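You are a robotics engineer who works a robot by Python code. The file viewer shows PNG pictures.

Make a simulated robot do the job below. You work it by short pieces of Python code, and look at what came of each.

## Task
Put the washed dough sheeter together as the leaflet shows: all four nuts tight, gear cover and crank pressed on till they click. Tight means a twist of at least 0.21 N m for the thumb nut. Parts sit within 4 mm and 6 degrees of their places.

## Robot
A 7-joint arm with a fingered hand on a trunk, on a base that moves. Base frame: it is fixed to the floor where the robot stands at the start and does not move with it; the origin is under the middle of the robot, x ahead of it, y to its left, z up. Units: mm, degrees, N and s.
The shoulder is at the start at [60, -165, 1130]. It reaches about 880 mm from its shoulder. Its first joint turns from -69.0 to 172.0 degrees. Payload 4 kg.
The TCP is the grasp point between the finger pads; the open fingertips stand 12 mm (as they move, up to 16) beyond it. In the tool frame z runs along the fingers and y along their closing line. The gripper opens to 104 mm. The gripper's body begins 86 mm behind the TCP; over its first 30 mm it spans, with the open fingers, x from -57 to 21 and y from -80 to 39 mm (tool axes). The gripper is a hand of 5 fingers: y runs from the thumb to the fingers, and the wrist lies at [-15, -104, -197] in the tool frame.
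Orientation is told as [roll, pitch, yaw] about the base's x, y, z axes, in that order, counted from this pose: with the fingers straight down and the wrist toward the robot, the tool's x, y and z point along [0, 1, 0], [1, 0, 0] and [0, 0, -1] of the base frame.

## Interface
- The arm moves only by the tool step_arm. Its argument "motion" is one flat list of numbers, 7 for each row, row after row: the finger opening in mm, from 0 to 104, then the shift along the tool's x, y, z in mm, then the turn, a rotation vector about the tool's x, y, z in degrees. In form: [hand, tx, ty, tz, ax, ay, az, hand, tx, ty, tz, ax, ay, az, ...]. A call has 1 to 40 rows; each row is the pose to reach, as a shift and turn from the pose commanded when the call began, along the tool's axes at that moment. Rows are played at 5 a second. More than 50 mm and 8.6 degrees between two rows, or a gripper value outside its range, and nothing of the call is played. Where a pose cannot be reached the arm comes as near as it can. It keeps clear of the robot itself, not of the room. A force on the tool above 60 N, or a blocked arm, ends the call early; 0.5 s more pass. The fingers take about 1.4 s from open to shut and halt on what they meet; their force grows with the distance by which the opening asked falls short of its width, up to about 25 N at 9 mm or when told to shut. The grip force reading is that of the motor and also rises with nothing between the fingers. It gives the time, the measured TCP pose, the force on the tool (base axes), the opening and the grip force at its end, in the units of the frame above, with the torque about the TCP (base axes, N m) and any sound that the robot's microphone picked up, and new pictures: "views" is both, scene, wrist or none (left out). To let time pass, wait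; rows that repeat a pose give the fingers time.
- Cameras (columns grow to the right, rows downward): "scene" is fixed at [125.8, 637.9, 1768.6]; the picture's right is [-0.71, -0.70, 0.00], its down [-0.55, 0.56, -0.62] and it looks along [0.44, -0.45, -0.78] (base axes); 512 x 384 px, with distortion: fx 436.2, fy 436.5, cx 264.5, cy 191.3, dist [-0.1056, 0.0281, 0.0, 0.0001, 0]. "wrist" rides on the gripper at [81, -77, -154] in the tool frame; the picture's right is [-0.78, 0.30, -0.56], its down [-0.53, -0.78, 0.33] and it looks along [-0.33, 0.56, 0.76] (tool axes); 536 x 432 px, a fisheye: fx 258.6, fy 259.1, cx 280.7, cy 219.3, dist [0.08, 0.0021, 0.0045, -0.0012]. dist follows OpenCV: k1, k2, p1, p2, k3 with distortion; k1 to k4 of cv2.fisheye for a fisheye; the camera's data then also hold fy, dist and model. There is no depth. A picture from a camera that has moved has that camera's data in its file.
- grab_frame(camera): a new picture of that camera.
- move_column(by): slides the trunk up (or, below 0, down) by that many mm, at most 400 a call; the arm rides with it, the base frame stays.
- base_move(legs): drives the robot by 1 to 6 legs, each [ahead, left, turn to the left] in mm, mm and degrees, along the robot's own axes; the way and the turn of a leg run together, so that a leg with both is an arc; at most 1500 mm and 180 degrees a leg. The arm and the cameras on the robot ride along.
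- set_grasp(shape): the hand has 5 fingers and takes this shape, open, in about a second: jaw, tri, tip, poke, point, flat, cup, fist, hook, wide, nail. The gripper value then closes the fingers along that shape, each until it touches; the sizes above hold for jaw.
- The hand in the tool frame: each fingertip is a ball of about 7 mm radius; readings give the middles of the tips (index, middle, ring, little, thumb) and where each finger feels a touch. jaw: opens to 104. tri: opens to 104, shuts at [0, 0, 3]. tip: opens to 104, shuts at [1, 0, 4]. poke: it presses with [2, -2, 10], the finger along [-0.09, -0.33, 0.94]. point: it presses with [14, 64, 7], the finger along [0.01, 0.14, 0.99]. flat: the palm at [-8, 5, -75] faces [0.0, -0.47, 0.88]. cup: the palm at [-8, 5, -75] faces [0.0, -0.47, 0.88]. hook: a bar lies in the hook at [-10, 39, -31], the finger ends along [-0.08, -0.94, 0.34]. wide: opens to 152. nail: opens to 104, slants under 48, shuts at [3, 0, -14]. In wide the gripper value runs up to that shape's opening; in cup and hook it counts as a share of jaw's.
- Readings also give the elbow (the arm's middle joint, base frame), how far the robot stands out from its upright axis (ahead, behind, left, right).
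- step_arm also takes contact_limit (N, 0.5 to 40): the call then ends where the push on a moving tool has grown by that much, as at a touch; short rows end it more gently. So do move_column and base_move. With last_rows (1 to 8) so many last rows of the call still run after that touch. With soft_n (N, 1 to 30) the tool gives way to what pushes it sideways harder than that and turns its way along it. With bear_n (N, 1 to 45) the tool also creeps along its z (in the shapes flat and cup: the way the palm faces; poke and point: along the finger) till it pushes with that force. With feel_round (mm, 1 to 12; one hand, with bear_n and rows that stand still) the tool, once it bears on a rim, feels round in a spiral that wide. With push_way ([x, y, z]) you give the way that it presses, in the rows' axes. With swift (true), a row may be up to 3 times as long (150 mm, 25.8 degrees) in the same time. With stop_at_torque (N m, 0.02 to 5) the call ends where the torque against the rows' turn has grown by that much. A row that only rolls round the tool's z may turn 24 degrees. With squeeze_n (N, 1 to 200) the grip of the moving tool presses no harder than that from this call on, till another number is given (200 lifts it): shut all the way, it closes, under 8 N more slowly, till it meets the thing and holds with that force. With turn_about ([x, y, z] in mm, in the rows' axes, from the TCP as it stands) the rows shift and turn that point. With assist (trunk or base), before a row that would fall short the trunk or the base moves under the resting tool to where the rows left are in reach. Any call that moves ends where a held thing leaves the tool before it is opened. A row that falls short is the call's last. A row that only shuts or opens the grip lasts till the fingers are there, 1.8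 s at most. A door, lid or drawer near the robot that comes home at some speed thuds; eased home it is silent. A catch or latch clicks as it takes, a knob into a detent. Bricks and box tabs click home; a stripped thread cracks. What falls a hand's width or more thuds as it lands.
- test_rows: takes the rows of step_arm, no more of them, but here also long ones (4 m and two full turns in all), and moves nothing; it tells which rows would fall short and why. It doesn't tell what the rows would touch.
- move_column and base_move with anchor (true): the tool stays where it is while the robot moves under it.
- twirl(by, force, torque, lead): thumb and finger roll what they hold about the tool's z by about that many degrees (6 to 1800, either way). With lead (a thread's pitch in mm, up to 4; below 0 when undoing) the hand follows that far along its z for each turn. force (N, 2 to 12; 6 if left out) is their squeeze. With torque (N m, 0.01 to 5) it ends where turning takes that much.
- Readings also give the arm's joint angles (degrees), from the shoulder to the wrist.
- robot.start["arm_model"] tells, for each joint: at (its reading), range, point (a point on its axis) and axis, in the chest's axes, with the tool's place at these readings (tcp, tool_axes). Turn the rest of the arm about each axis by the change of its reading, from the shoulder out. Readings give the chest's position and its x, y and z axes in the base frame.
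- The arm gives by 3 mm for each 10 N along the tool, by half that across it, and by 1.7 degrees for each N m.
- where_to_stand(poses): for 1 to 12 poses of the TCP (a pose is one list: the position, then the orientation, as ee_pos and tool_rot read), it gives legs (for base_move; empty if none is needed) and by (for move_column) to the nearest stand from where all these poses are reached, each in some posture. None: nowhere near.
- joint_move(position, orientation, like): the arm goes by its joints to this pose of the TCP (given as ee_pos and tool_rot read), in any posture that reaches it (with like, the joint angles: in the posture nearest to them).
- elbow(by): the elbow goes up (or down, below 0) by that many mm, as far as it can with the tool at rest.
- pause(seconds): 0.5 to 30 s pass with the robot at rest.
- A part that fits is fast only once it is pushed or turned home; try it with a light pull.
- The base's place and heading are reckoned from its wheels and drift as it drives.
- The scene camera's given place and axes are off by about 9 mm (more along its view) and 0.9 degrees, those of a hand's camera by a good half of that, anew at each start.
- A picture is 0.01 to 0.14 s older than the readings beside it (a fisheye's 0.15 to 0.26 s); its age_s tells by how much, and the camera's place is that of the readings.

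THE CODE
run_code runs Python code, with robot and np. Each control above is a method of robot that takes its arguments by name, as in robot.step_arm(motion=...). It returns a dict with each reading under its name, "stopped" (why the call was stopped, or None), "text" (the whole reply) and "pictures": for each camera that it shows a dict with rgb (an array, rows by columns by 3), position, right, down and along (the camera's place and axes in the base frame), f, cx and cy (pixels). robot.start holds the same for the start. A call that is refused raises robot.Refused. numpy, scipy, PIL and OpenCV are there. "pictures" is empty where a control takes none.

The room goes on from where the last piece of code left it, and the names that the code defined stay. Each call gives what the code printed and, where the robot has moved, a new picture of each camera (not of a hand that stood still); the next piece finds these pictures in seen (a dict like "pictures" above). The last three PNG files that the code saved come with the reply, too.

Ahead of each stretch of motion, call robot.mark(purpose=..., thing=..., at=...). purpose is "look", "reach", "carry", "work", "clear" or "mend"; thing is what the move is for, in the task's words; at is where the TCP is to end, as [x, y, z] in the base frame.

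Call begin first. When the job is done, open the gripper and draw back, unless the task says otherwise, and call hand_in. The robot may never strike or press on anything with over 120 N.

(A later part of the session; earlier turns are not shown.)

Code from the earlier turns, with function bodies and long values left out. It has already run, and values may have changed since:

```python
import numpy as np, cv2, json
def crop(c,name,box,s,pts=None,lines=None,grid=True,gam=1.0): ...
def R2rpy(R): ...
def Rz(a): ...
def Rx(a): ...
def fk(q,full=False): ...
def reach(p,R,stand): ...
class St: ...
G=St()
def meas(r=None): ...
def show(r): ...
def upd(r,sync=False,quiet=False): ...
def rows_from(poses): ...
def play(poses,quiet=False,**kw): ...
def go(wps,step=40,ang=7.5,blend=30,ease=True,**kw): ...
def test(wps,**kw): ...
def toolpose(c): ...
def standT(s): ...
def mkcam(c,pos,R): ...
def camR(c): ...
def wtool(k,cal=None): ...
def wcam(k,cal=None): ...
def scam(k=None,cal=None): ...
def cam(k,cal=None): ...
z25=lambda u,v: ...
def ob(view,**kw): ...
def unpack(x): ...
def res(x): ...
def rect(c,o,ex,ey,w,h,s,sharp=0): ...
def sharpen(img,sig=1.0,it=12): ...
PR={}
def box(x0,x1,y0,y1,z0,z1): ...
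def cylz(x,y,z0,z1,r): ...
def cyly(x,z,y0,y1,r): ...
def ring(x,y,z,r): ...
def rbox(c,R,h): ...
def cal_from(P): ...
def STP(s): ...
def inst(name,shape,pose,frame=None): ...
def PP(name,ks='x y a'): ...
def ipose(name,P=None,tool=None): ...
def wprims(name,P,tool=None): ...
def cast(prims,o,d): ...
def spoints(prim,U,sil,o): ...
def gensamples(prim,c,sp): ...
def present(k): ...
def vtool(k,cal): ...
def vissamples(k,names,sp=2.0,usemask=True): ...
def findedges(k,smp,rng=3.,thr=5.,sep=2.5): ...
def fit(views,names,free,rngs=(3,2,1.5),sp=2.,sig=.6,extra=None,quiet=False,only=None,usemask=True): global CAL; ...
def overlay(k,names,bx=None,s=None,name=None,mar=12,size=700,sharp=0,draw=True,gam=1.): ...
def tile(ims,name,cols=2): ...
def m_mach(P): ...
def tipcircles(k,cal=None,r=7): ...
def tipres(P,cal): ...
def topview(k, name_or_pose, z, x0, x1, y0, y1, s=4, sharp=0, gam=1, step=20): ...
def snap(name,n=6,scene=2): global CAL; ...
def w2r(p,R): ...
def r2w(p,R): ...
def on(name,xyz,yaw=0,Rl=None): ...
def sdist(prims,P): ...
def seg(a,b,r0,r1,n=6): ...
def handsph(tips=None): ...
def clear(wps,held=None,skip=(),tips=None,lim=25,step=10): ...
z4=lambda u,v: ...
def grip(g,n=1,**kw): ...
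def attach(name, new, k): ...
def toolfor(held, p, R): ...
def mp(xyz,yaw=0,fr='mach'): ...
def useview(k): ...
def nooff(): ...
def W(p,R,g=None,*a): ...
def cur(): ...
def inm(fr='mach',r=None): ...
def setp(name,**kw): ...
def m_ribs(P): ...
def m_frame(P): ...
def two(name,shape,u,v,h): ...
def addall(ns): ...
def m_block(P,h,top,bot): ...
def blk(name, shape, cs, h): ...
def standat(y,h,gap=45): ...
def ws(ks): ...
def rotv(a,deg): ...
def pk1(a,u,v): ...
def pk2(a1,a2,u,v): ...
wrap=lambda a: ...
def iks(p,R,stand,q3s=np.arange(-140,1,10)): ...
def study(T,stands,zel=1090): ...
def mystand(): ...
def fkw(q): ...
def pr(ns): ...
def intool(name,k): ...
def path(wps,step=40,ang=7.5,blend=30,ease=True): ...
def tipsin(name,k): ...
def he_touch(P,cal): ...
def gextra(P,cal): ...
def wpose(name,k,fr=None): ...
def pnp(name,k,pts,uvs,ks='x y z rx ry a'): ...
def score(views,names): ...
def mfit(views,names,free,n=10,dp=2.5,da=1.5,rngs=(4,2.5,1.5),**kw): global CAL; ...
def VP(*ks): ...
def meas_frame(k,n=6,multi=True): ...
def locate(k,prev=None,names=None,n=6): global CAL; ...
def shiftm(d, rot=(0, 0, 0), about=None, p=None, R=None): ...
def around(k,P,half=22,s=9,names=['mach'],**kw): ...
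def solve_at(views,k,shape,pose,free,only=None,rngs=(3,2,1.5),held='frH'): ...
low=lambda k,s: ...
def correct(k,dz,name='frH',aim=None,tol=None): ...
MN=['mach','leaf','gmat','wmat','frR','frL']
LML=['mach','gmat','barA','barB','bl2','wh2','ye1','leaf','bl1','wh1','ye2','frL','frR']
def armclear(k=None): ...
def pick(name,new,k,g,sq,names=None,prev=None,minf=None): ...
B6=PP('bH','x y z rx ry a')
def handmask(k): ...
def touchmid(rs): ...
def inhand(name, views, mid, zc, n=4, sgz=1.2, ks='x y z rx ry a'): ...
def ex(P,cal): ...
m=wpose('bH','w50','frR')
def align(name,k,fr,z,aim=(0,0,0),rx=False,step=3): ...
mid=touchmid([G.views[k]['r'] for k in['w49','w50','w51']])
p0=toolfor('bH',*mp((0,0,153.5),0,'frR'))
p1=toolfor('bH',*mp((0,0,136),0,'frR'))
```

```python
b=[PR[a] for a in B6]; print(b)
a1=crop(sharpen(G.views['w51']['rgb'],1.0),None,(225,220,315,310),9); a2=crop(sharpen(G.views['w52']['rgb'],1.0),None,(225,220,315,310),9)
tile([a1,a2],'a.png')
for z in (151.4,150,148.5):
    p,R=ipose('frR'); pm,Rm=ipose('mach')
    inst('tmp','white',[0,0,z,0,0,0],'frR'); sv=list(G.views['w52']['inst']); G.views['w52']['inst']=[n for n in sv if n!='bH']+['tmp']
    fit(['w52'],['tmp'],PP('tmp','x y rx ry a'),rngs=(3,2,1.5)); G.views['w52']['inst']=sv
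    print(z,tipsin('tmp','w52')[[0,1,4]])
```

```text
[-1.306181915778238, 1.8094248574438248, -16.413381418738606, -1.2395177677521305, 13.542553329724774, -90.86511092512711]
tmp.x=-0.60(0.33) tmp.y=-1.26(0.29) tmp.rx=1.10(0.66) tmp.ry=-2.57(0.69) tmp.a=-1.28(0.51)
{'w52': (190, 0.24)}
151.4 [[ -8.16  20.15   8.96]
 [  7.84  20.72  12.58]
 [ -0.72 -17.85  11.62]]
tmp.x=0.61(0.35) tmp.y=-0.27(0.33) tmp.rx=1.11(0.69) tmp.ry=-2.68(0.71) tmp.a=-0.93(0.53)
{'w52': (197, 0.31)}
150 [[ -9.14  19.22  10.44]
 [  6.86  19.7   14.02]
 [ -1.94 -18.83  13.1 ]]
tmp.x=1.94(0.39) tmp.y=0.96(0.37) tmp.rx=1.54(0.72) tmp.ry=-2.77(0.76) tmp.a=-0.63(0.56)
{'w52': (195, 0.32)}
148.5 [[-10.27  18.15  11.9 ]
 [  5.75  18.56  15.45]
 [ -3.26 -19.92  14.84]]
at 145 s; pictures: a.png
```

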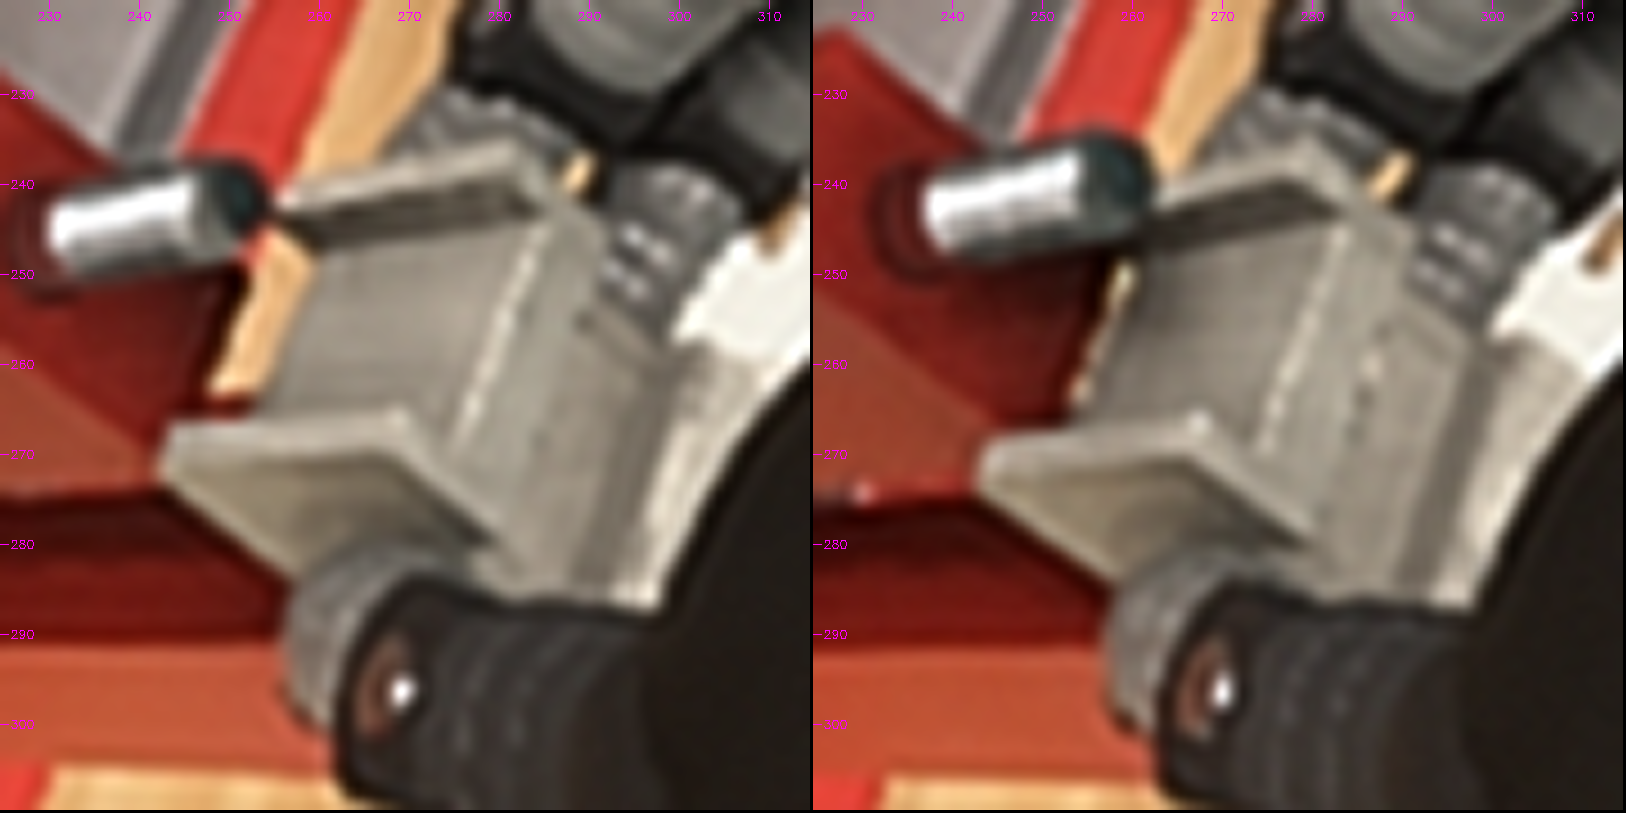

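```python
def solve_on(k,shape,pose,fr,held,free='x y rx ry a',rngs=(3,2,1.5),**kw):
    inst('tmp',shape,pose,fr); sv=list(G.views[k]['inst']); G.views[k]['inst']=[n for n in sv if n!=held]+['tmp']
    fit([k],['tmp'],PP('tmp',free),rngs=rngs,**kw); G.views[k]['inst']=sv
def rehold(held,k,src='tmp'):
    v=intool(src,k); PR.update(zip(PP(held,'x y z rx ry a'),map(float,v))); print(held,v)
solve_on('w52','white',[0,0,151.6,0,0,0],'frR','bH')
PR['tmp.ry']*=.6; PR['tmp.rx']*=.6; PR['tmp.a']*=.8
rehold('bH','w52')
useview('w52')
p0=toolfor('bH',*mp((0,0,152),0,'frR')); p1=toolfor('bH',*mp((0,0,136),0,'frR'))
print(inm('frR'), (p0[0]-cur()[0])@ipose('frR')[1])
r=go([W(*p0),W(*p1)],step=2.0,ease=False,blend=0,contact_limit=2.5)
print(inm('frR'))
snap('w53',4); locate('w53','w52',n=2); print(wpose('bH','w53','frR'))
im=overlay('w53',['bH','frR','mach'],(180,180,340,340),5,name='a.png')
```

```text
tmp.x=-0.76(0.33) tmp.y=-1.39(0.29) tmp.rx=1.12(0.66) tmp.ry=-2.56(0.69) tmp.a=-1.32(0.50)
{'w52': (190, 0.24)}
bH [ -2.56   1.9  -14.2   -1.01  11.99 -91.58]
offset [-2.17 -0.41 -0.15] [-0.2  -0.03 -0.24]
[ -0.22   1.64 166.05 -13.5   -1.5   90.77] [1.11 1.53 0.41]
time_s:147.4 | ee_pos:[557.4, -9.4, 984.3] | tool_rot:[-11.8, -0.8, 80.5] | ft_force:[0.8, -0.6, -0.6] | torque:[-0.02, 0.0, -0.02] | finger_gap:23.5 | grip_force:9.7 | joint angles:[111.3, 89.9, -103.3, 99.5, 127.1, -81.3, -85.1]   {'touch': [[8.6, 12.7, 3.6], [-9.0, 12.7, 4.2], None, None, [-0.6, -15.1, 3.5]], "joints allow a turn about the tool's z of": [220.0, -110.0]}
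[  1.13   2.01 150.35 -11.8   -0.8   91.67]
w53 [-2.41  0.51  0.98 -0.14 -0.06 -0.2 ] [4.98, 4.85]
[ -0.13  -0.28 136.58   0.04   0.11  -0.04]
at 147 s; pictures: scene, wrist, a.png
```

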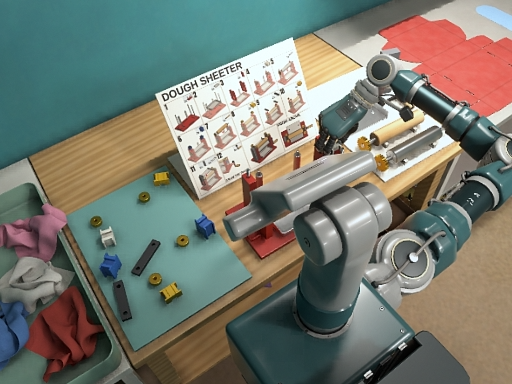

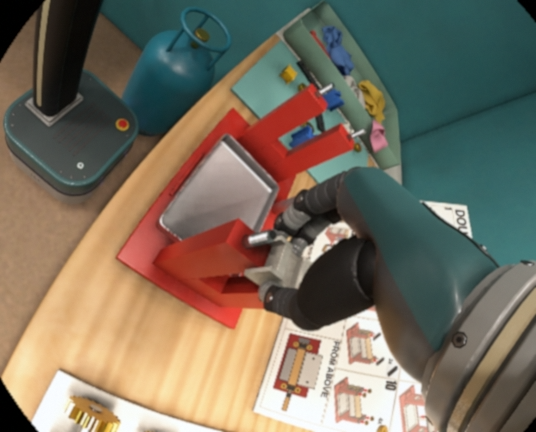

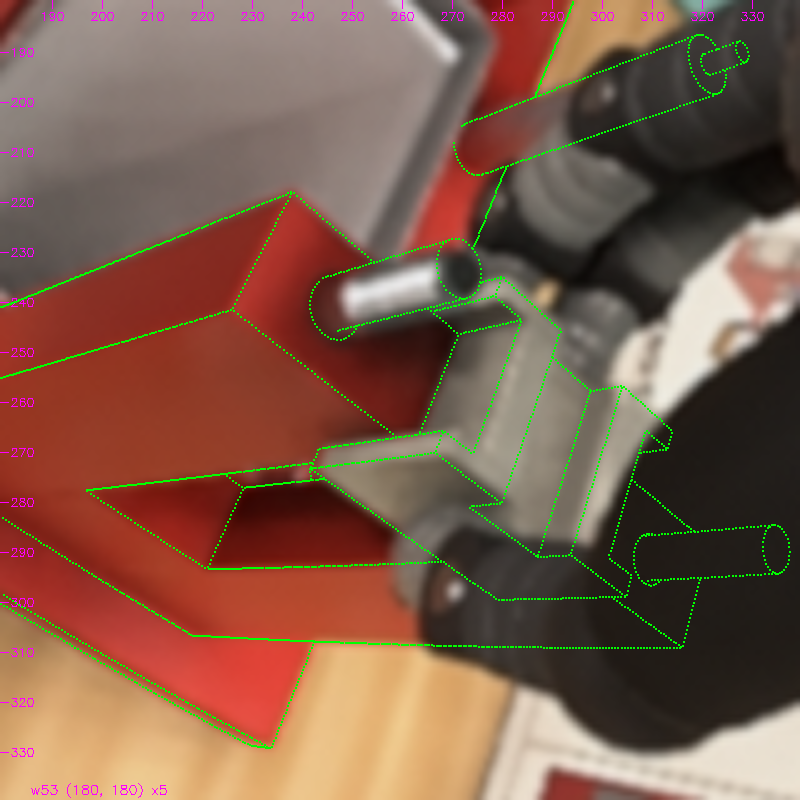

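```python
useview('w53')
for z in (115,105,100,95,90,85,80):
    p1=toolfor('bH',*mp((0,0,z),0,'frR')); print(z,end=' '); clear([W(*p1)],held='bH',lim=8)
print(inm('frR'))
```

```text
offset [-2.33 -0.68  0.43] [-0.14  0.06 -0.29]
115 clearance {'frR/fing': (6.4, '1/3'), 'frR/thumb': (7.3, '3/3'), 'frR/held': (-1.3, '3/3')}
105 clearance {'frR/fing': (6.4, '1/4'), 'frR/thumb': (7.3, '4/4'), 'frR/held': (-1.3, '4/4')}
100 clearance {'frR/fing': (6.4, '1/4'), 'frR/thumb': (7.3, '4/4'), 'frR/held': (-1.3, '4/4')}
95 clearance {'mach/fing': (6.8, '5/5'), 'frR/fing': (6.4, '1/5'), 'frR/thumb': (7.3, '5/5'), 'frR/held': (-1.3, '5/5')}
90 clearance {'mach/fing': (3.7, '5/5'), 'frR/fing': (6.4, '1/5'), 'frR/thumb': (7.3, '5/5'), 'frR/held': (-1.3, '5/5')}
85 clearance {'mach/fing': (2.3, '6/6'), 'frR/fing': (6.4, '1/6'), 'frR/thumb': (7.3, '6/6'), 'frR/held': (-1.3, '6/6')}
80 clearance {'mach/fing': (2.3, '6/6'), 'mach/palm': (5.4, '6/6'), 'frR/fing': (4.9, '6/6'), 'frR/thumb': (7.3, '6/6'), 'frR/held': (-1.3, '6/6')}
[  1.13   2.01 150.35 -11.8   -0.8   91.67]
at 147 s; pictures: none, as the robot has not moved
```

```python
p1=toolfor('bH',*mp((0,0,91),0,'frR'))
r=go([W(*p1)],step=5,ease=False,blend=0,contact_limit=3)
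print(inm('frR'))
snap('w54',4); locate('w54','w53',n=2); print(wpose('bH','w54','frR'))
im=overlay('w54',['bH','frR','mach'],(180,160,380,360),4,name='a.png')
```

```text
time_s:150.0 | ee_pos:[556.8, -9.3, 948.8] | tool_rot:[-11.7, -1.0, 81.0] | ft_force:[0.1, 0.1, 1.0] | torque:[0.02, 0.04, 0.02] | finger_gap:24.1 | grip_force:10.2 | joint angles:[107.0, 90.2, -105.2, 99.6, 126.9, -76.8, -89.4] | STOP: stopped in row 10: the force on the tool changed by as much as was asked; the commanded pose now lies on the row's line, as far along as the tool got {'touch': [[9.0, 14.0, 3.5], [-9.0, 12.1, 3.9], [-27.4, 2.6, -40.4], None, [-0.2, -14.6, 2.9]], "joints allow a turn about the tool's z of": [220.0, -110.0], 'stopped in row 10': "the force on the tool changed by as much as was asked; the commanded pose now lies on the row's line, as far along as the tool got"}
[  0.53   1.99 114.85 -11.7   -1.    92.17]
w54 [-0.28  0.31 -0.06 -0.26 -0.17 -0.17] [4.93, 4.92]
[ 0.37  0.15 99.43  0.06  0.08  0.44]
at 150 s; pictures: scene, wrist, a.png
```

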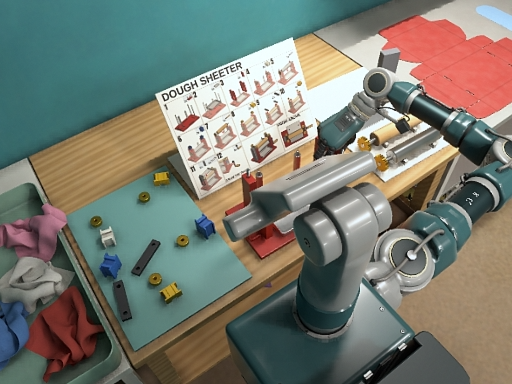

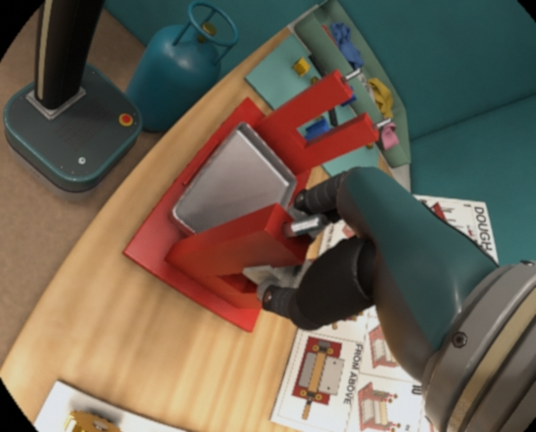

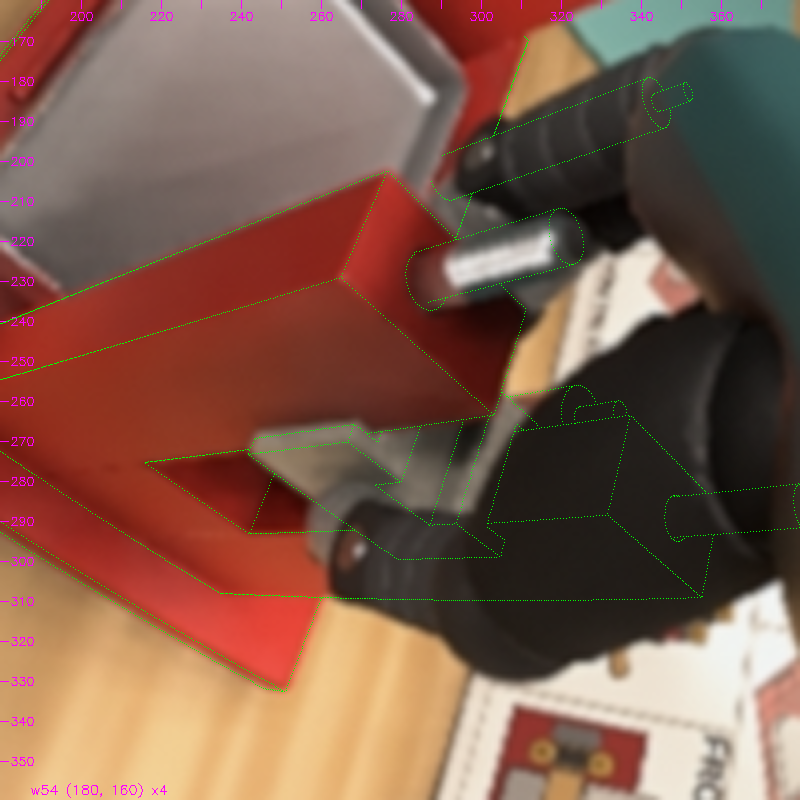

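```python
robot.mark(purpose='clear',thing='white bearing block',at=list(map(float,G.p+[0,0,90])))
useview('w54')
r=go([W(*shiftm((0,0,1.5)),46),],step=5,ease=False,blend=0)
r=grip(46,2)
G.scene=[n for n in G.scene if n!='bH']; inst('whR','white',[0,0,54,0,0,0],'frR'); G.scene.append('whR')
snap('w55',4); locate('w55','w54',n=1)
im=overlay('w55',['whR','frR','mach'],(180,200,340,360),5,name='a.png')
im=overlay('w55',['whR','frR','mach'],(180,200,340,360),5,name='b.png',draw=False,sharp=1)
```

```text
offset [-1.2   0.74 -1.1 ] [-0.29 -0.19 -0.18]
time_s:150.7 | ee_pos:[557.3, -8.9, 949.0] | tool_rot:[-11.7, -1.0, 81.0] | ft_force:[-0.1, 0.2, 0.1] | torque:[0.03, 0.0, -0.02] | finger_gap:28.2 | grip_force:0.1 | joint angles:[107.1, 90.3, -105.1, 99.8, 126.9, -77.0, -89.2]   {"joints allow a turn about the tool's z of": [220.0, -110.0]}
time_s:151.6 | ee_pos:[557.1, -9.2, 949.3] | tool_rot:[-11.8, -1.0, 80.9] | ft_force:[0.2, -0.6, 0.7] | torque:[0.05, -0.05, 0.02] | finger_gap:46.0 | grip_force:0.0 | joint angles:[107.1, 90.3, -105.0, 99.8, 126.9, -77.1, -89.2]   {'mean force': [-0.23, -0.14, 0.62], 'touch': [None, None, [-26.6, 9.2, -30.4], None, None], "joints allow a turn about the tool's z of": [220.0, -110.0]}
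w55 [-1.43  0.84  0.19 -0.24 -0.05 -0.15] [4.9]
at 152 s; pictures: scene, wrist, a.png, b.png
```

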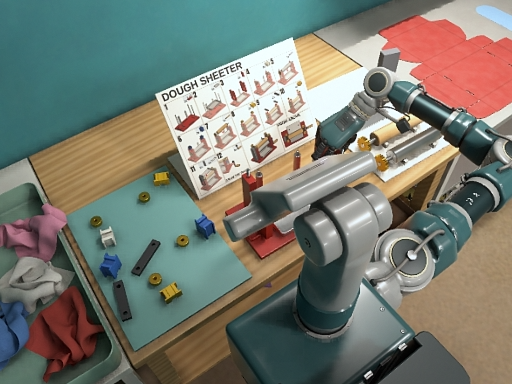

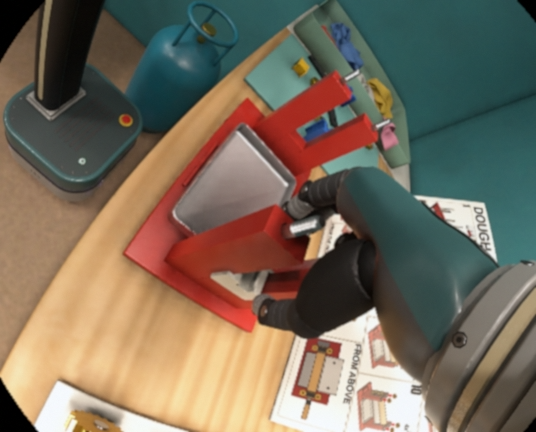

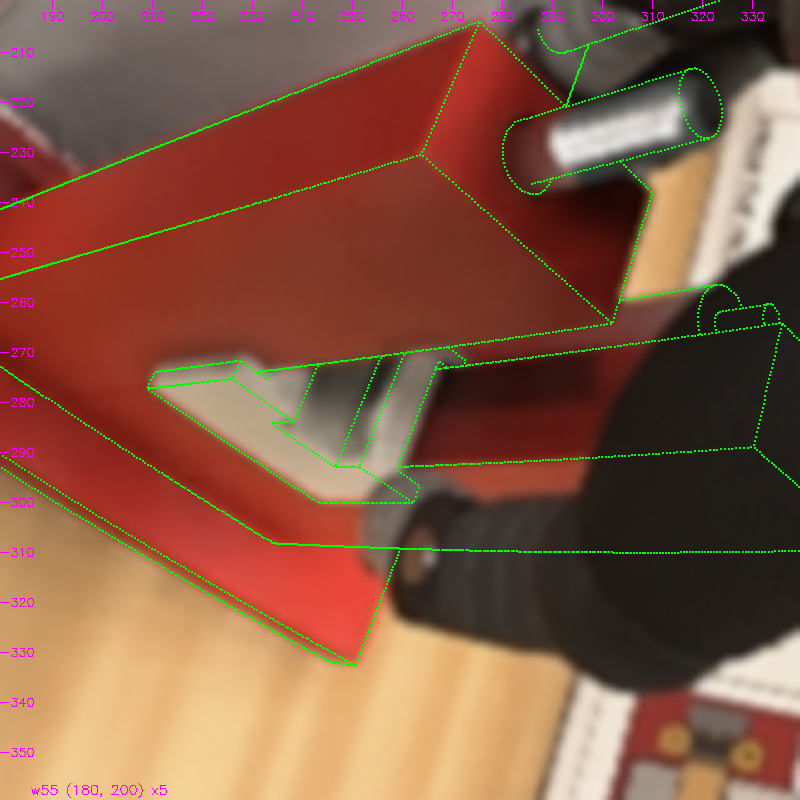

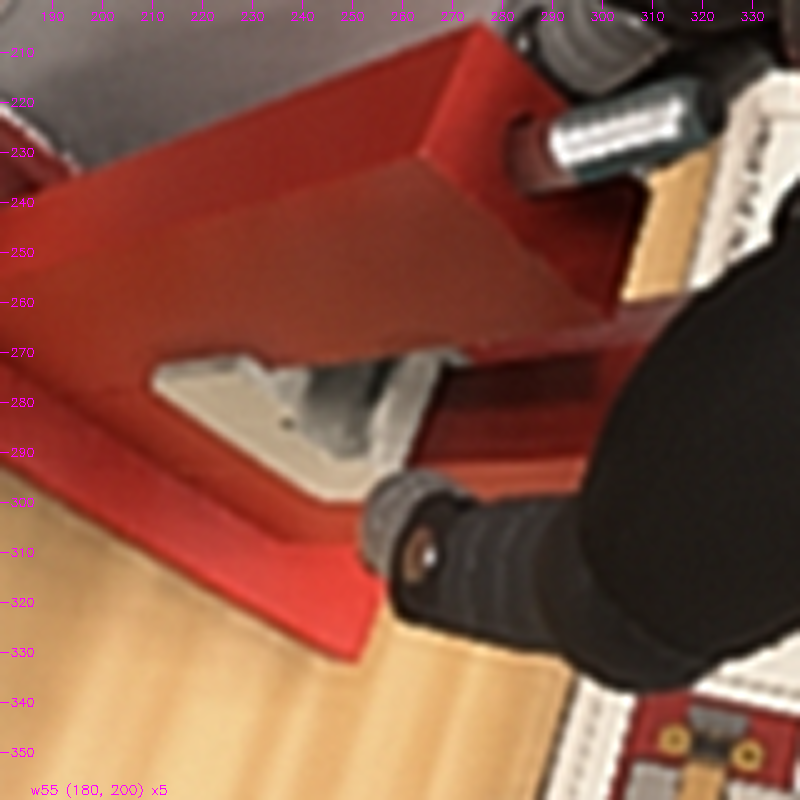

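```python
fit(['w55'],['whR'],PP('whR','z'))
BT=Rz(90)@Rx(-15)
print(PR['wh2.x'],PR['wh2.y'],PR['wh2.a'])
up1=W(*shiftm((0,0,95)),46)
nooff()
g=on('wh2',(-.9,0,17),Rl=BT); pre=(g[0]+[0,0,60],g[1])
midp=(np.array([690,330,834+225.]),pre[1])
wps=[up1,W(*midp,46),W(*pre,46)]
test(wps); clear(wps,lim=20)
print(R2rpy(W(*pre)[1]))
```

```text
whR.z=55.28(0.34)
{'w55': (113, 0.45)}
842.3138680159535 500.0866759202111 -22.031826485860144
every row is in reach
fingertips at the last pose, as now bent (base frame): [[846.0, 531.0, 897.0], [862.0, 526.0, 902.0], [848.0, 492.0, 964.0], [856.0, 487.0, 973.0], [831.0, 473.0, 900.0]]
clearance {'mach/fing': (13.5, '1/74'), 'frR/fing': (14.9, '1/74'), 'frR/thumb': (15.7, '1/74')}
[-15.     0.    67.79]
at 152 s; pictures: scene, wrist
```

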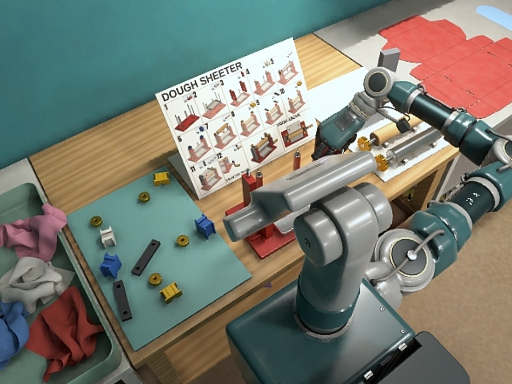

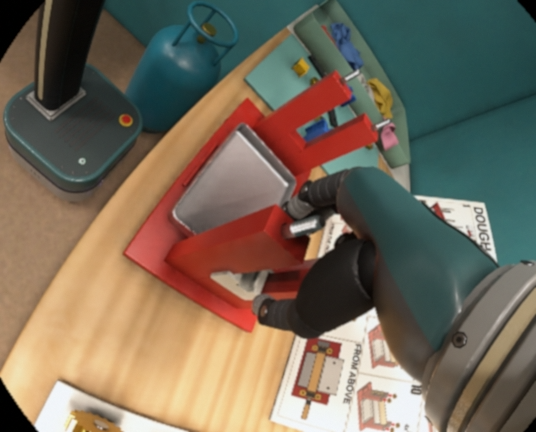

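```python
st=mystand(); print(st)
def elb(T):
    for k,(p,R) in T.items():
        c=[x for x in iks(p,R,mystand()) if x[0][5]<0 and x[0][4]>0]
        print(k)
        for x in c[::2]: print('   ',np.round(x[0]).astype(int).tolist(),round(x[1]),np.round(x[2]).astype(int).tolist())
elb({'wh2':g,'now':cur()})
print(G.last['elbow'],G.last['joint angles'])
```

```text
(np.float64(210.00708573585885), np.float64(419.047595187688), np.float64(-10.017875832483123), np.float64(1134.2))
wh2
    [108, -7, -140, 70, 147, -14, -42] 7 [568, 246, 1222]
    [97, 1, -120, 70, 104, -26, -17] 24 [574, 197, 1168]
    [85, 6, -100, 70, 84, -39, -15] 29 [570, 173, 1103]
    [73, 6, -80, 70, 69, -52, -20] 29 [558, 176, 1037]
    [61, 1, -60, 70, 54, -64, -28] 24 [538, 203, 977]
    [50, -7, -40, 70, 38, -74, -38] 16 [513, 256, 932]
    [43, -20, -20, 70, 19, -82, -52] 3 [487, 326, 915]
now
    [142, 90, -140, 99, 127, -77, -89] 7 [199, -92, 1134]
    [122, 90, -120, 99, 127, -77, -89] 27 [199, -92, 1135]
    [102, 90, -100, 99, 127, -77, -89] 37 [199, -92, 1135]
    [82, 90, -80, 99, 127, -77, -89] 37 [199, -92, 1135]
    [62, 90, -60, 99, 127, -77, -89] 37 [199, -92, 1135]
    [42, 90, -40, 99, 127, -77, -89] 37 [199, -92, 1135]
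    [22, 90, -20, 99, 127, -77, -89] 37 [199, -92, 1135]
    [-8, 112, -10, 99, 152, -62, -108] 12 [220, -73, 1252]
[193.9, -81.3, 1136.5] [107.1, 90.3, -105.0, 99.8, 126.9, -77.1, -89.2]
at 152 s; pictures: none, as the robot has not moved
```

```python
for r,p,R in G.log[-45:]:
    print(r['time_s'],r['ee_pos'],r['tool_rot'],r['elbow'],r['joint angles'],r['chest position'][2])
```

```text
64.2 [832.5, 420.8, 964.1] [-0.1, -0.2, 46.0] [540.6, 112.1, 1176.2] [99.4, 18.5, -98.3, 78.3, 97.5, -49.5, 3.5] 1127.0
65.7 [832.4, 420.5, 964.3] [0.0, 0.0, 45.9] [542.0, 111.5, 1179.3] [99.5, 18.4, -98.3, 78.1, 97.6, -49.7, 3.5] 1127.0
67.7 [830.3, 422.4, 964.2] [-40.1, -0.2, 41.6] [546.5, 170.0, 1239.2] [110.6, 8.0, -114.4, 95.5, 51.2, -59.8, 41.3] 1128.9
69.8 [833.4, 422.5, 963.5] [-39.9, -0.2, 40.8] [547.6, 170.9, 1239.6] [110.3, 7.8, -114.4, 94.8, 51.3, -59.9, 41.3] 1128.9
71.1 [833.0, 422.6, 986.8] [-40.0, -0.1, 41.0] [541.0, 168.4, 1251.5] [112.9, 8.1, -113.4, 94.8, 54.8, -60.0, 39.2] 1128.4
72.3 [833.1, 422.6, 986.9] [-40.0, -0.3, 40.9] [544.6, 171.4, 1252.9] [112.9, 8.2, -113.4, 94.8, 54.7, -60.0, 39.2] 1128.4
78.6 [585.8, -16.4, 1166.2] [-40.2, 3.6, -11.1] [265.9, -61.0, 1249.3] [149.7, 67.1, -119.5, 118.5, 70.4, -100.6, 23.9] 1127.0
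79.4 [585.9, -16.3, 1166.2] [-40.2, 3.6, -11.1] [265.9, -61.0, 1249.3] [149.7, 67.0, -119.5, 118.5, 70.4, -100.6, 23.9] 1127.0
80.6 [594.5, -13.7, 1153.2] [-41.9, 4.3, -11.3] [271.1, -57.6, 1253.4] [147.7, 65.9, -120.3, 119.2, 68.7, -100.1, 25.2] 1127.0
81.2 [594.1, -13.7, 1153.3] [-41.8, 4.2, -11.2] [271.1, -57.6, 1253.4] [147.7, 66.0, -120.3, 119.2, 68.7, -100.1, 25.2] 1127.0
82.0 [591.2, -16.5, 1149.7] [-42.1, 4.2, -10.6] [268.0, -62.5, 1247.0] [147.7, 66.9, -120.4, 119.9, 68.0, -99.9, 24.6] 1127.0
83.2 [592.7, -16.8, 1147.7] [-42.1, 4.2, -10.9] [270.8, -61.7, 1244.3] [147.3, 67.0, -120.3, 120.1, 67.7, -99.9, 24.8] 1127.0
84.0 [591.6, -15.0, 1150.9] [-41.6, 4.4, -11.2] [270.7, -64.1, 1248.8] [147.2, 66.4, -120.0, 119.5, 68.5, -100.3, 25.1] 1127.0
85.3 [592.2, -15.7, 1148.0] [-41.6, 4.5, -11.2] [272.1, -60.3, 1247.7] [146.9, 66.6, -119.9, 119.7, 68.3, -100.3, 25.2] 1126.9
87.2 [591.5, -15.5, 1131.4] [-41.6, 4.4, -11.2] [270.5, -63.5, 1241.6] [145.4, 67.6, -120.4, 121.4, 66.6, -99.6, 26.8] 1127.0
91.2 [594.4, -13.9, 1047.0] [-41.6, 4.4, -11.2] [271.5, -75.1, 1212.6] [137.4, 70.9, -125.8, 127.7, 56.9, -94.8, 35.1] 1127.1
92.7 [594.7, -13.9, 981.3] [-41.7, 4.6, -11.3] [280.7, -79.5, 1182.4] [124.3, 72.6, -123.8, 129.5, 47.5, -92.3, 40.6] 1125.8
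94.5 [594.9, -14.6, 972.4] [-41.7, 4.5, -11.0] [285.8, -75.9, 1177.4] [122.7, 72.5, -123.9, 129.5, 46.2, -91.7, 41.5] 1124.1
96.8 [592.3, -12.4, 971.8] [-41.7, 4.7, -11.3] [281.8, -77.9, 1180.1] [122.9, 72.7, -123.8, 129.7, 46.4, -91.9, 41.3] 1124.6
102.0 [902.3, 414.1, 996.2] [-40.1, 0.3, 90.8] [540.2, 105.1, 1157.9] [95.4, 19.6, -93.2, 73.7, 103.0, -38.3, -64.8] 1125.8
104.2 [928.8, 414.1, 957.8] [-40.0, -0.4, 91.2] [549.1, 124.4, 1123.5] [89.3, 16.0, -90.1, 64.9, 105.2, -38.5, -74.0] 1125.6
106.2 [929.0, 414.3, 957.5] [-40.0, -0.4, 91.3] [551.3, 123.6, 1123.5] [89.4, 15.9, -90.2, 64.9, 105.1, -38.6, -73.9] 1128.1
107.5 [929.3, 415.3, 990.2] [-39.7, -0.4, 91.4] [552.4, 124.8, 1144.4] [91.7, 15.8, -88.9, 64.7, 105.6, -41.3, -72.9] 1132.9
114.0 [636.5, 203.1, 1150.5] [-42.2, 3.9, -11.9] [396.5, 81.6, 1377.6] [144.1, 28.2, -116.6, 115.3, 88.9, -100.4, 57.1] 1132.1
114.8 [636.6, 203.2, 1150.7] [-42.2, 3.9, -11.9] [396.5, 81.6, 1377.6] [144.1, 28.2, -116.6, 115.2, 88.9, -100.4, 57.0] 1132.0
116.0 [634.4, 201.5, 1148.7] [-42.0, 5.4, -10.3] [396.6, 74.9, 1375.9] [143.6, 29.0, -116.3, 115.5, 89.0, -99.7, 55.3] 1132.0
116.6 [634.5, 201.5, 1148.7] [-42.0, 5.4, -10.4] [396.6, 74.9, 1375.9] [143.6, 29.0, -116.3, 115.5, 89.0, -99.6, 55.3] 1132.0
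117.6 [634.8, 200.4, 1145.3] [-42.0, 4.7, -11.8] [399.4, 73.7, 1372.8] [143.4, 28.6, -116.7, 115.6, 88.6, -100.2, 57.1] 1132.0
119.1 [635.4, 202.3, 1143.1] [-42.0, 4.6, -11.8] [399.3, 74.2, 1369.8] [143.0, 28.6, -116.8, 116.0, 88.3, -100.1, 57.7] 1132.0
119.8 [635.4, 199.9, 1142.7] [-42.0, 4.7, -12.8] [400.8, 78.6, 1371.6] [143.0, 28.3, -116.8, 115.2, 88.8, -100.7, 57.9] 1132.0
121.9 [635.9, 198.9, 1126.9] [-41.9, 4.7, -12.8] [407.8, 76.7, 1366.6] [141.4, 28.4, -117.5, 116.9, 87.5, -100.0, 60.2] 1132.0
125.3 [636.1, 202.8, 976.1] [-42.3, 4.7, -12.3] [471.8, 89.4, 1311.8] [126.4, 23.4, -127.0, 124.2, 73.5, -93.7, 79.6] 1131.6
127.1 [634.7, 203.1, 966.2] [-42.3, 4.7, -12.3] [478.5, 92.3, 1304.8] [125.0, 23.0, -127.5, 123.9, 72.5, -93.7, 80.4] 1131.5
129.0 [634.8, 202.9, 966.5] [-42.3, 4.7, -12.3] [476.8, 91.0, 1309.5] [125.1, 23.2, -127.4, 123.9, 72.5, -93.6, 80.2] 1131.6
133.5 [584.6, 412.1, 906.5] [-15.2, -0.4, 83.5] [472.1, 25.3, 1219.1] [109.2, 36.4, -117.1, 132.3, 69.8, -31.7, 7.9] 1132.9
134.9 [583.3, 411.2, 846.1] [-14.7, -0.1, 84.1] [484.7, 25.6, 1168.2] [98.9, 35.7, -118.7, 129.7, 57.3, -31.5, 10.7] 1132.9
135.5 [583.0, 411.7, 845.3] [-14.7, -0.1, 84.1] [483.0, 23.9, 1165.6] [98.6, 35.8, -118.8, 129.6, 57.1, -31.5, 10.6] 1132.9
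137.2 [583.0, 411.8, 845.3] [-14.7, -0.1, 84.1] [483.0, 23.9, 1165.6] [98.6, 35.8, -118.8, 129.6, 57.1, -31.4, 10.6] 1132.9
142.4 [559.6, -7.4, 1008.4] [-14.7, 0.0, 82.2] [196.8, -82.7, 1139.6] [114.5, 89.8, -102.6, 100.1, 127.0, -82.9, -85.5] 1134.2
143.5 [556.8, -9.8, 1005.6] [-13.4, -0.9, 78.6] [190.5, -82.4, 1138.6] [114.1, 90.7, -102.4, 100.4, 126.5, -82.0, -82.1] 1134.2
145.2 [556.0, -9.5, 1000.0] [-13.5, -1.5, 79.6] [189.0, -82.4, 1133.8] [113.2, 91.1, -102.5, 100.2, 127.3, -81.7, -84.1] 1134.1
147.4 [557.4, -9.4, 984.3] [-11.8, -0.8, 80.5] [196.6, -80.9, 1136.7] [111.3, 89.9, -103.3, 99.5, 127.1, -81.3, -85.1] 1134.2
150.0 [556.8, -9.3, 948.8] [-11.7, -1.0, 81.0] [193.9, -81.3, 1136.5] [107.0, 90.2, -105.2, 99.6, 126.9, -76.8, -89.4] 1134.1
150.7 [557.3, -8.9, 949.0] [-11.7, -1.0, 81.0] [193.9, -81.3, 1136.5] [107.1, 90.3, -105.1, 99.8, 126.9, -77.0, -89.2] 1134.2
151.6 [557.1, -9.2, 949.3] [-11.8, -1.0, 80.9] [193.9, -81.3, 1136.5] [107.1, 90.3, -105.0, 99.8, 126.9, -77.1, -89.2] 1134.2
at 152 s; pictures: none, as the robot has not moved
```

```python
robot.mark(purpose='reach',thing='second white bearing block',at=list(map(float,W(*g)[0])))
r=go(wps,step=40)
print(r['elbow'],armclear())
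snap('w56',4)
LML=[n for n in LML if n!='wh1']
locate('w56',None,LML,n=4)
im=overlay('w56',['wh2','bl2','barB','nutC','nutB','nutD','gmat'],(140,100,400,380),3.5,name='a.png')
```

```text
time_s:156.7 | ee_pos:[841.8, 501.3, 902.7] | tool_rot:[-15.3, 0.1, 67.8] | ft_force:[0.0, 0.8, -0.2] | torque:[-0.01, 0.02, 0.01] | finger_gap:46.1 | grip_force:0.0 | joint angles:[95.9, 6.3, -105.6, 72.9, 93.8, -38.3, -15.0]   {"joints allow a turn about the tool's z of": [10.0, -60.0]}
[566.4, 177.2, 1162.3] {}
w56 [ 2.43  1.53  1.38 -0.28  0.04 -0.14] [4.67, 4.64, 4.56, 2.78]
at 157 s; pictures: scene, wrist, a.png
```

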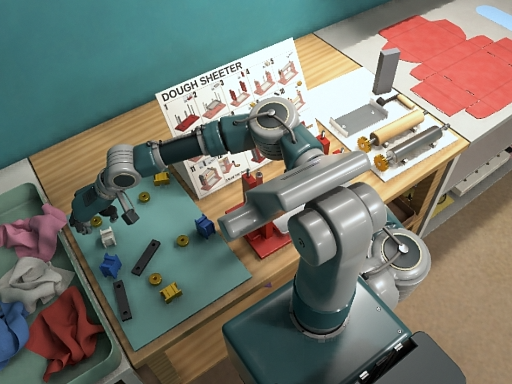

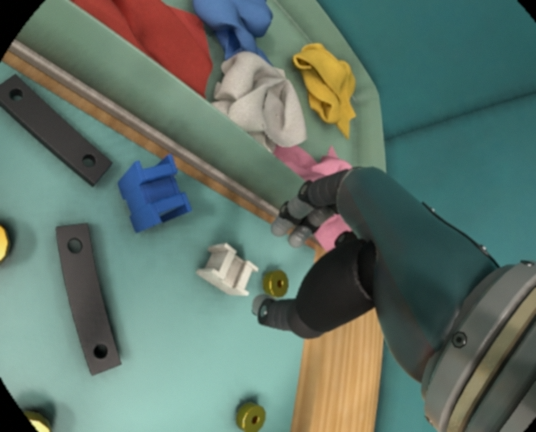

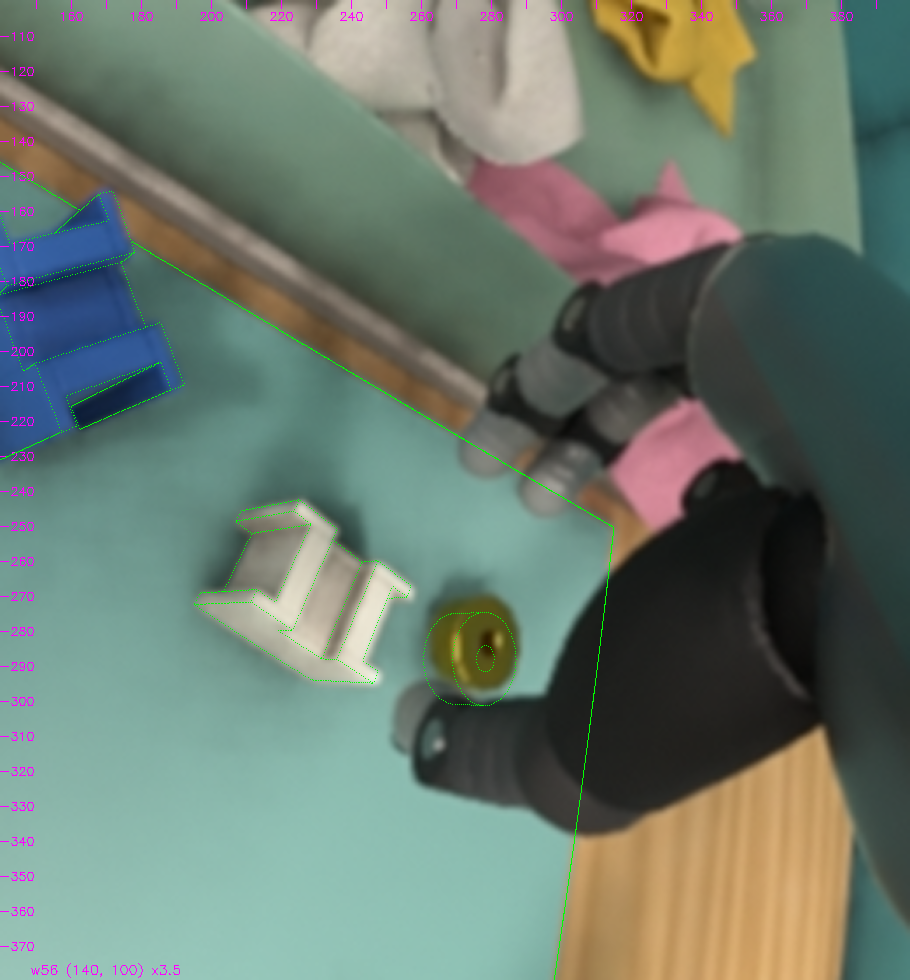

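```python
CALB=dict(old=np.array(b),new=np.array([PR[a] for a in B6])); print(CALB)
for n in('nutC','nutD'): setp(n,x=PR[n+'.x']-2,y=PR[n+'.y']+4)
fit(['w56'],['nutC','nutD'],PP('nutC','x y')+PP('nutD','x y'),rngs=(4,3,2,1.5))
fit(['w56'],['wh2','bl2','barA','barB'],PP('wh2')+PP('bl2')+PP('barA')+PP('barB'),rngs=(2,1.5))
useview('w56')
g=on('wh2',(-.9,0,17),Rl=BT)
clear([W(*g,46)],lim=15)
r=go([W(*g,46)],step=15,contact_limit=4)
print(r['elbow'],armclear())
snap('w57',4); locate('w57','w56',LML,n=2); print(tipsin('wh2','w57')[[0,1,4]])
im=overlay('w57',['wh2','nutC','gmat'],(200,190,340,340),5,name='a.png')
```

```text
{'old': array([ -1.31,   1.81, -16.41,  -1.24,  13.54, -90.87]), 'new': array([ -2.56,   1.9 , -14.2 ,  -1.01,  11.99, -91.58])}
nutC.x=913.86(0.39) nutC.y=494.77(0.33) nutD.x=886.05(0.46) nutD.y=359.35(0.48)
{'w56': (116, 0.34)}
wh2.x=842.31(0.17) wh2.y=499.88(0.12) wh2.a=-22.57(0.44) bl2.x=760.01(0.11) bl2.y=541.25(0.12) bl2.a=-55.22(0.35) barA.x=677.65(0.20) barA.y=570.55(0.13) barA.a=-21.60(0.22) barB.x=731.47(0.13) barB.y=462.77(0.15) barB.a=-68.15(0.19)
{'w56': (1103, 0.35)}
offset [ 4.33  0.61 -2.04] [-0.5  -0.19 -0.12]
clearance {'gmat/fing': (6.2, '6/6'), 'gmat/thumb': (9.1, '6/6'), 'wh2/fing': (5.3, '6/6'), 'wh2/thumb': (11.4, '6/6')}
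time_s:159.5 | ee_pos:[838.9, 500.5, 844.0] | tool_rot:[-15.2, 0.1, 67.3] | ft_force:[-0.7, 0.7, 0.1] | torque:[0.0, 0.01, 0.02] | finger_gap:46.1 | grip_force:0.1 | joint angles:[91.0, 5.6, -109.1, 71.9, 89.0, -33.2, -12.3]   {"joints allow a turn about the tool's z of": [0.0, -60.0]}
[568.7, 184.0, 1133.9] {'mach': 64}
w57 [ 1.19  1.39  2.15 -0.14  0.1  -0.08] [4.47, 2.89]
[[ -8.32  28.1   11.37]
 [  9.02  29.41  16.57]
 [  0.35 -31.29  15.48]]
at 159 s; pictures: scene, wrist, a.png
```

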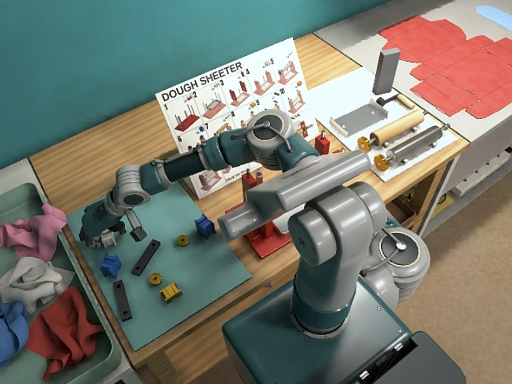

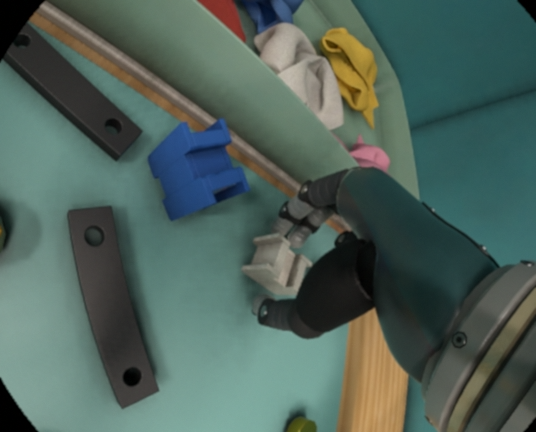

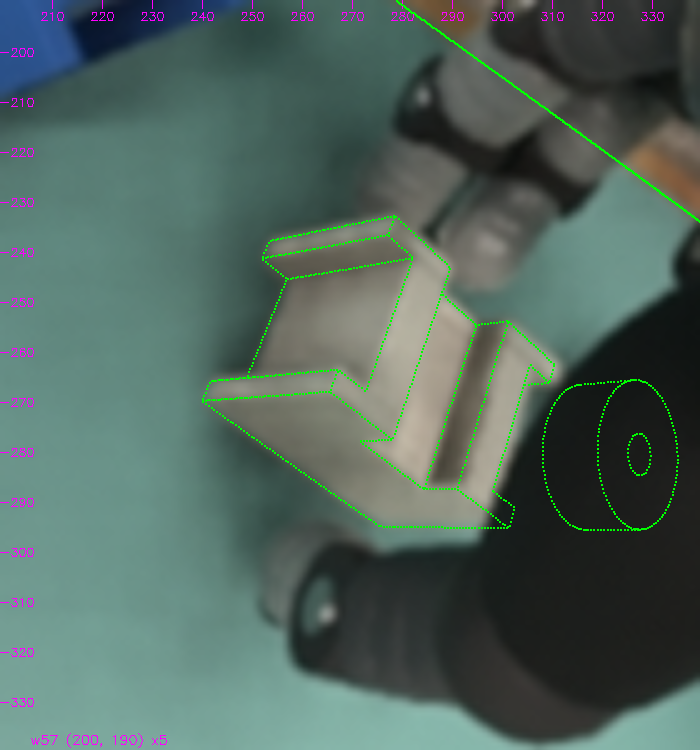

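```python
r=pick('wh2','bH','w58',16,10,prev='w57')
LML=[n for n in LML if n!='wh2']
print(r['touch'])
im=overlay('w58',['bH'],(200,190,340,340),5,name='a.png')
```

```text
time_s:161.2 | ee_pos:[839.0, 500.8, 844.4] | tool_rot:[-15.2, 0.1, 67.3] | ft_force:[0.8, -1.0, 0.8] | torque:[-0.01, -0.01, 0.02] | finger_gap:24.3 | grip_force:10.0 | joint angles:[91.0, 5.5, -109.1, 71.9, 89.0, -33.2, -12.3]   {'mean force': [-0.04, -0.06, 0.23], 'touch': [[9.5, 12.5, 2.7], [-7.7, 13.4, 3.6], None, None, [0.8, -16.0, 3.2]], "joints allow a turn about the tool's z of": [0.0, -60.0]}
[[8.1, 18.2, 4.2], [-7.9, 18.2, 3.6], [-25.1, -7.0, -61.7], [-35.8, -6.5, -67.5], [0.1, -20.3, 3.3]]
w58 [ 1.62  0.98  0.17 -0.15  0.07 -0.04] [4.54]
wh2g.x=842.02(0.20) wh2g.y=498.53(0.20) wh2g.a=-24.73(0.58)
{'w58': (207, 0.39)}
[[ -7.85  18.84   9.8 ]
 [  7.43  19.45  14.56]
 [  1.11 -19.33  12.88]]
[-0.9, 3.81, -15.58, -0.41, 15.15, -92.27]
[[9.5, 12.5, 2.7], [-7.7, 13.4, 3.6], None, None, [0.8, -16.0, 3.2]]
at 161 s; pictures: scene, wrist, a.png
```

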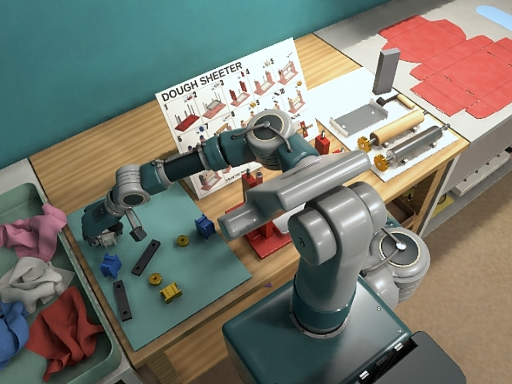

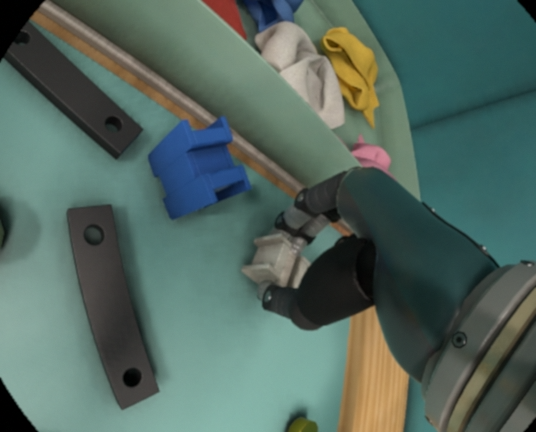

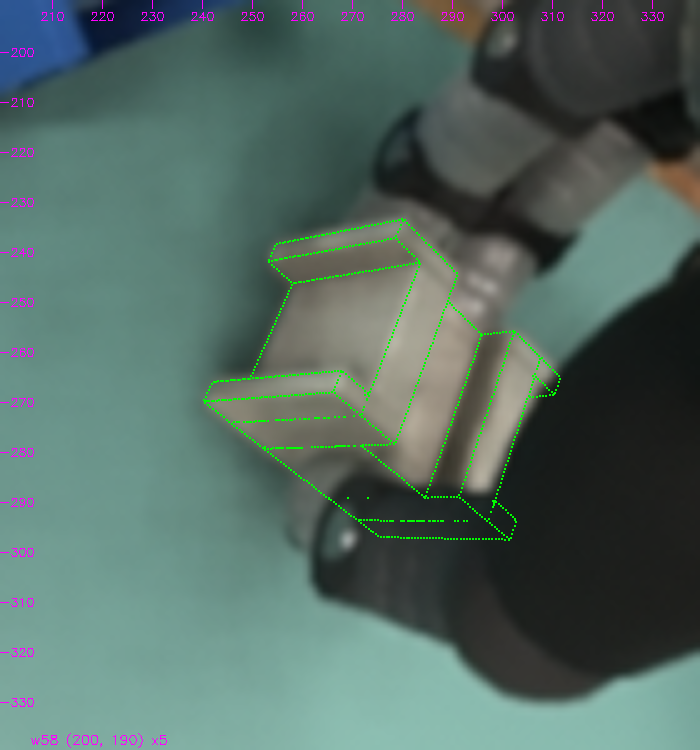

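```python
setp('bH',x=-2.1,y=3.2,z=-14.2,rx=-.8,ry=13.5,a=-91.8)
def offM(): G.off=(np.array([-2.0,0.,0.]),np.eye(3))
c0=cur(); offM()
a=toolfor('bH',*mp((0,0,195),0,'frL')); b_=toolfor('bH',*mp((0,0,163),0,'frL'))
wps=[(G.p+[0,0,60],G.R,16),W(np.array([700,340,1040.]),a[1]),W(*a),W(*b_)]
clear(wps,held='bH',lim=15); test(wps)
robot.mark(purpose='carry',thing='second white bearing block',at=list(map(float,W(*toolfor('bH',*mp((0,0,102),0,'frL')))[0])))
r=go(wps,step=40)
snap('w59',6); MN=['mach','leaf','gmat','wmat','frR','frL','whR']; locate('w59',None,n=4)
print(wpose('bH','w59','frL'))
im=overlay('w59',['bH','frL','mach'],(180,180,340,340),5,name='a.png')
```

```text
clearance {'mach/held': (13.2, '50/51'), 'gmat/held': (14.1, '1/51'), 'frL/held': (11.6, '51/51')}
every row is in reach
fingertips at the last pose, as now bent (base frame): [[599.0, 227.0, 1004.0], [614.0, 224.0, 1008.0], [610.0, 199.0, 1076.0], [619.0, 197.0, 1084.0], [599.0, 188.0, 1007.0]]
time_s:164.5 | ee_pos:[602.1, 207.6, 1009.2] | tool_rot:[-13.7, 0.0, 80.2] | ft_force:[-0.1, -0.5, 0.0] | torque:[0.01, 0.04, 0.01] | finger_gap:22.7 | grip_force:10.0 | joint angles:[106.1, 72.1, -94.9, 122.8, 115.5, -60.1, -47.4]   {'touch': [[8.8, 12.8, 4.1], [-7.6, 13.1, 3.4], None, None, [-0.4, -14.9, 2.5]], "joints allow a turn about the tool's z of": [60.0, -160.0]}
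w59 [ 0.24  0.97  2.58 -0.07  0.01 -0.18] [4.6, 4.59, 4.59, 3.7]
[  2.47   1.32 162.24  -0.42  -0.21  -0.29]
at 164 s; pictures: scene, wrist, a.png
```

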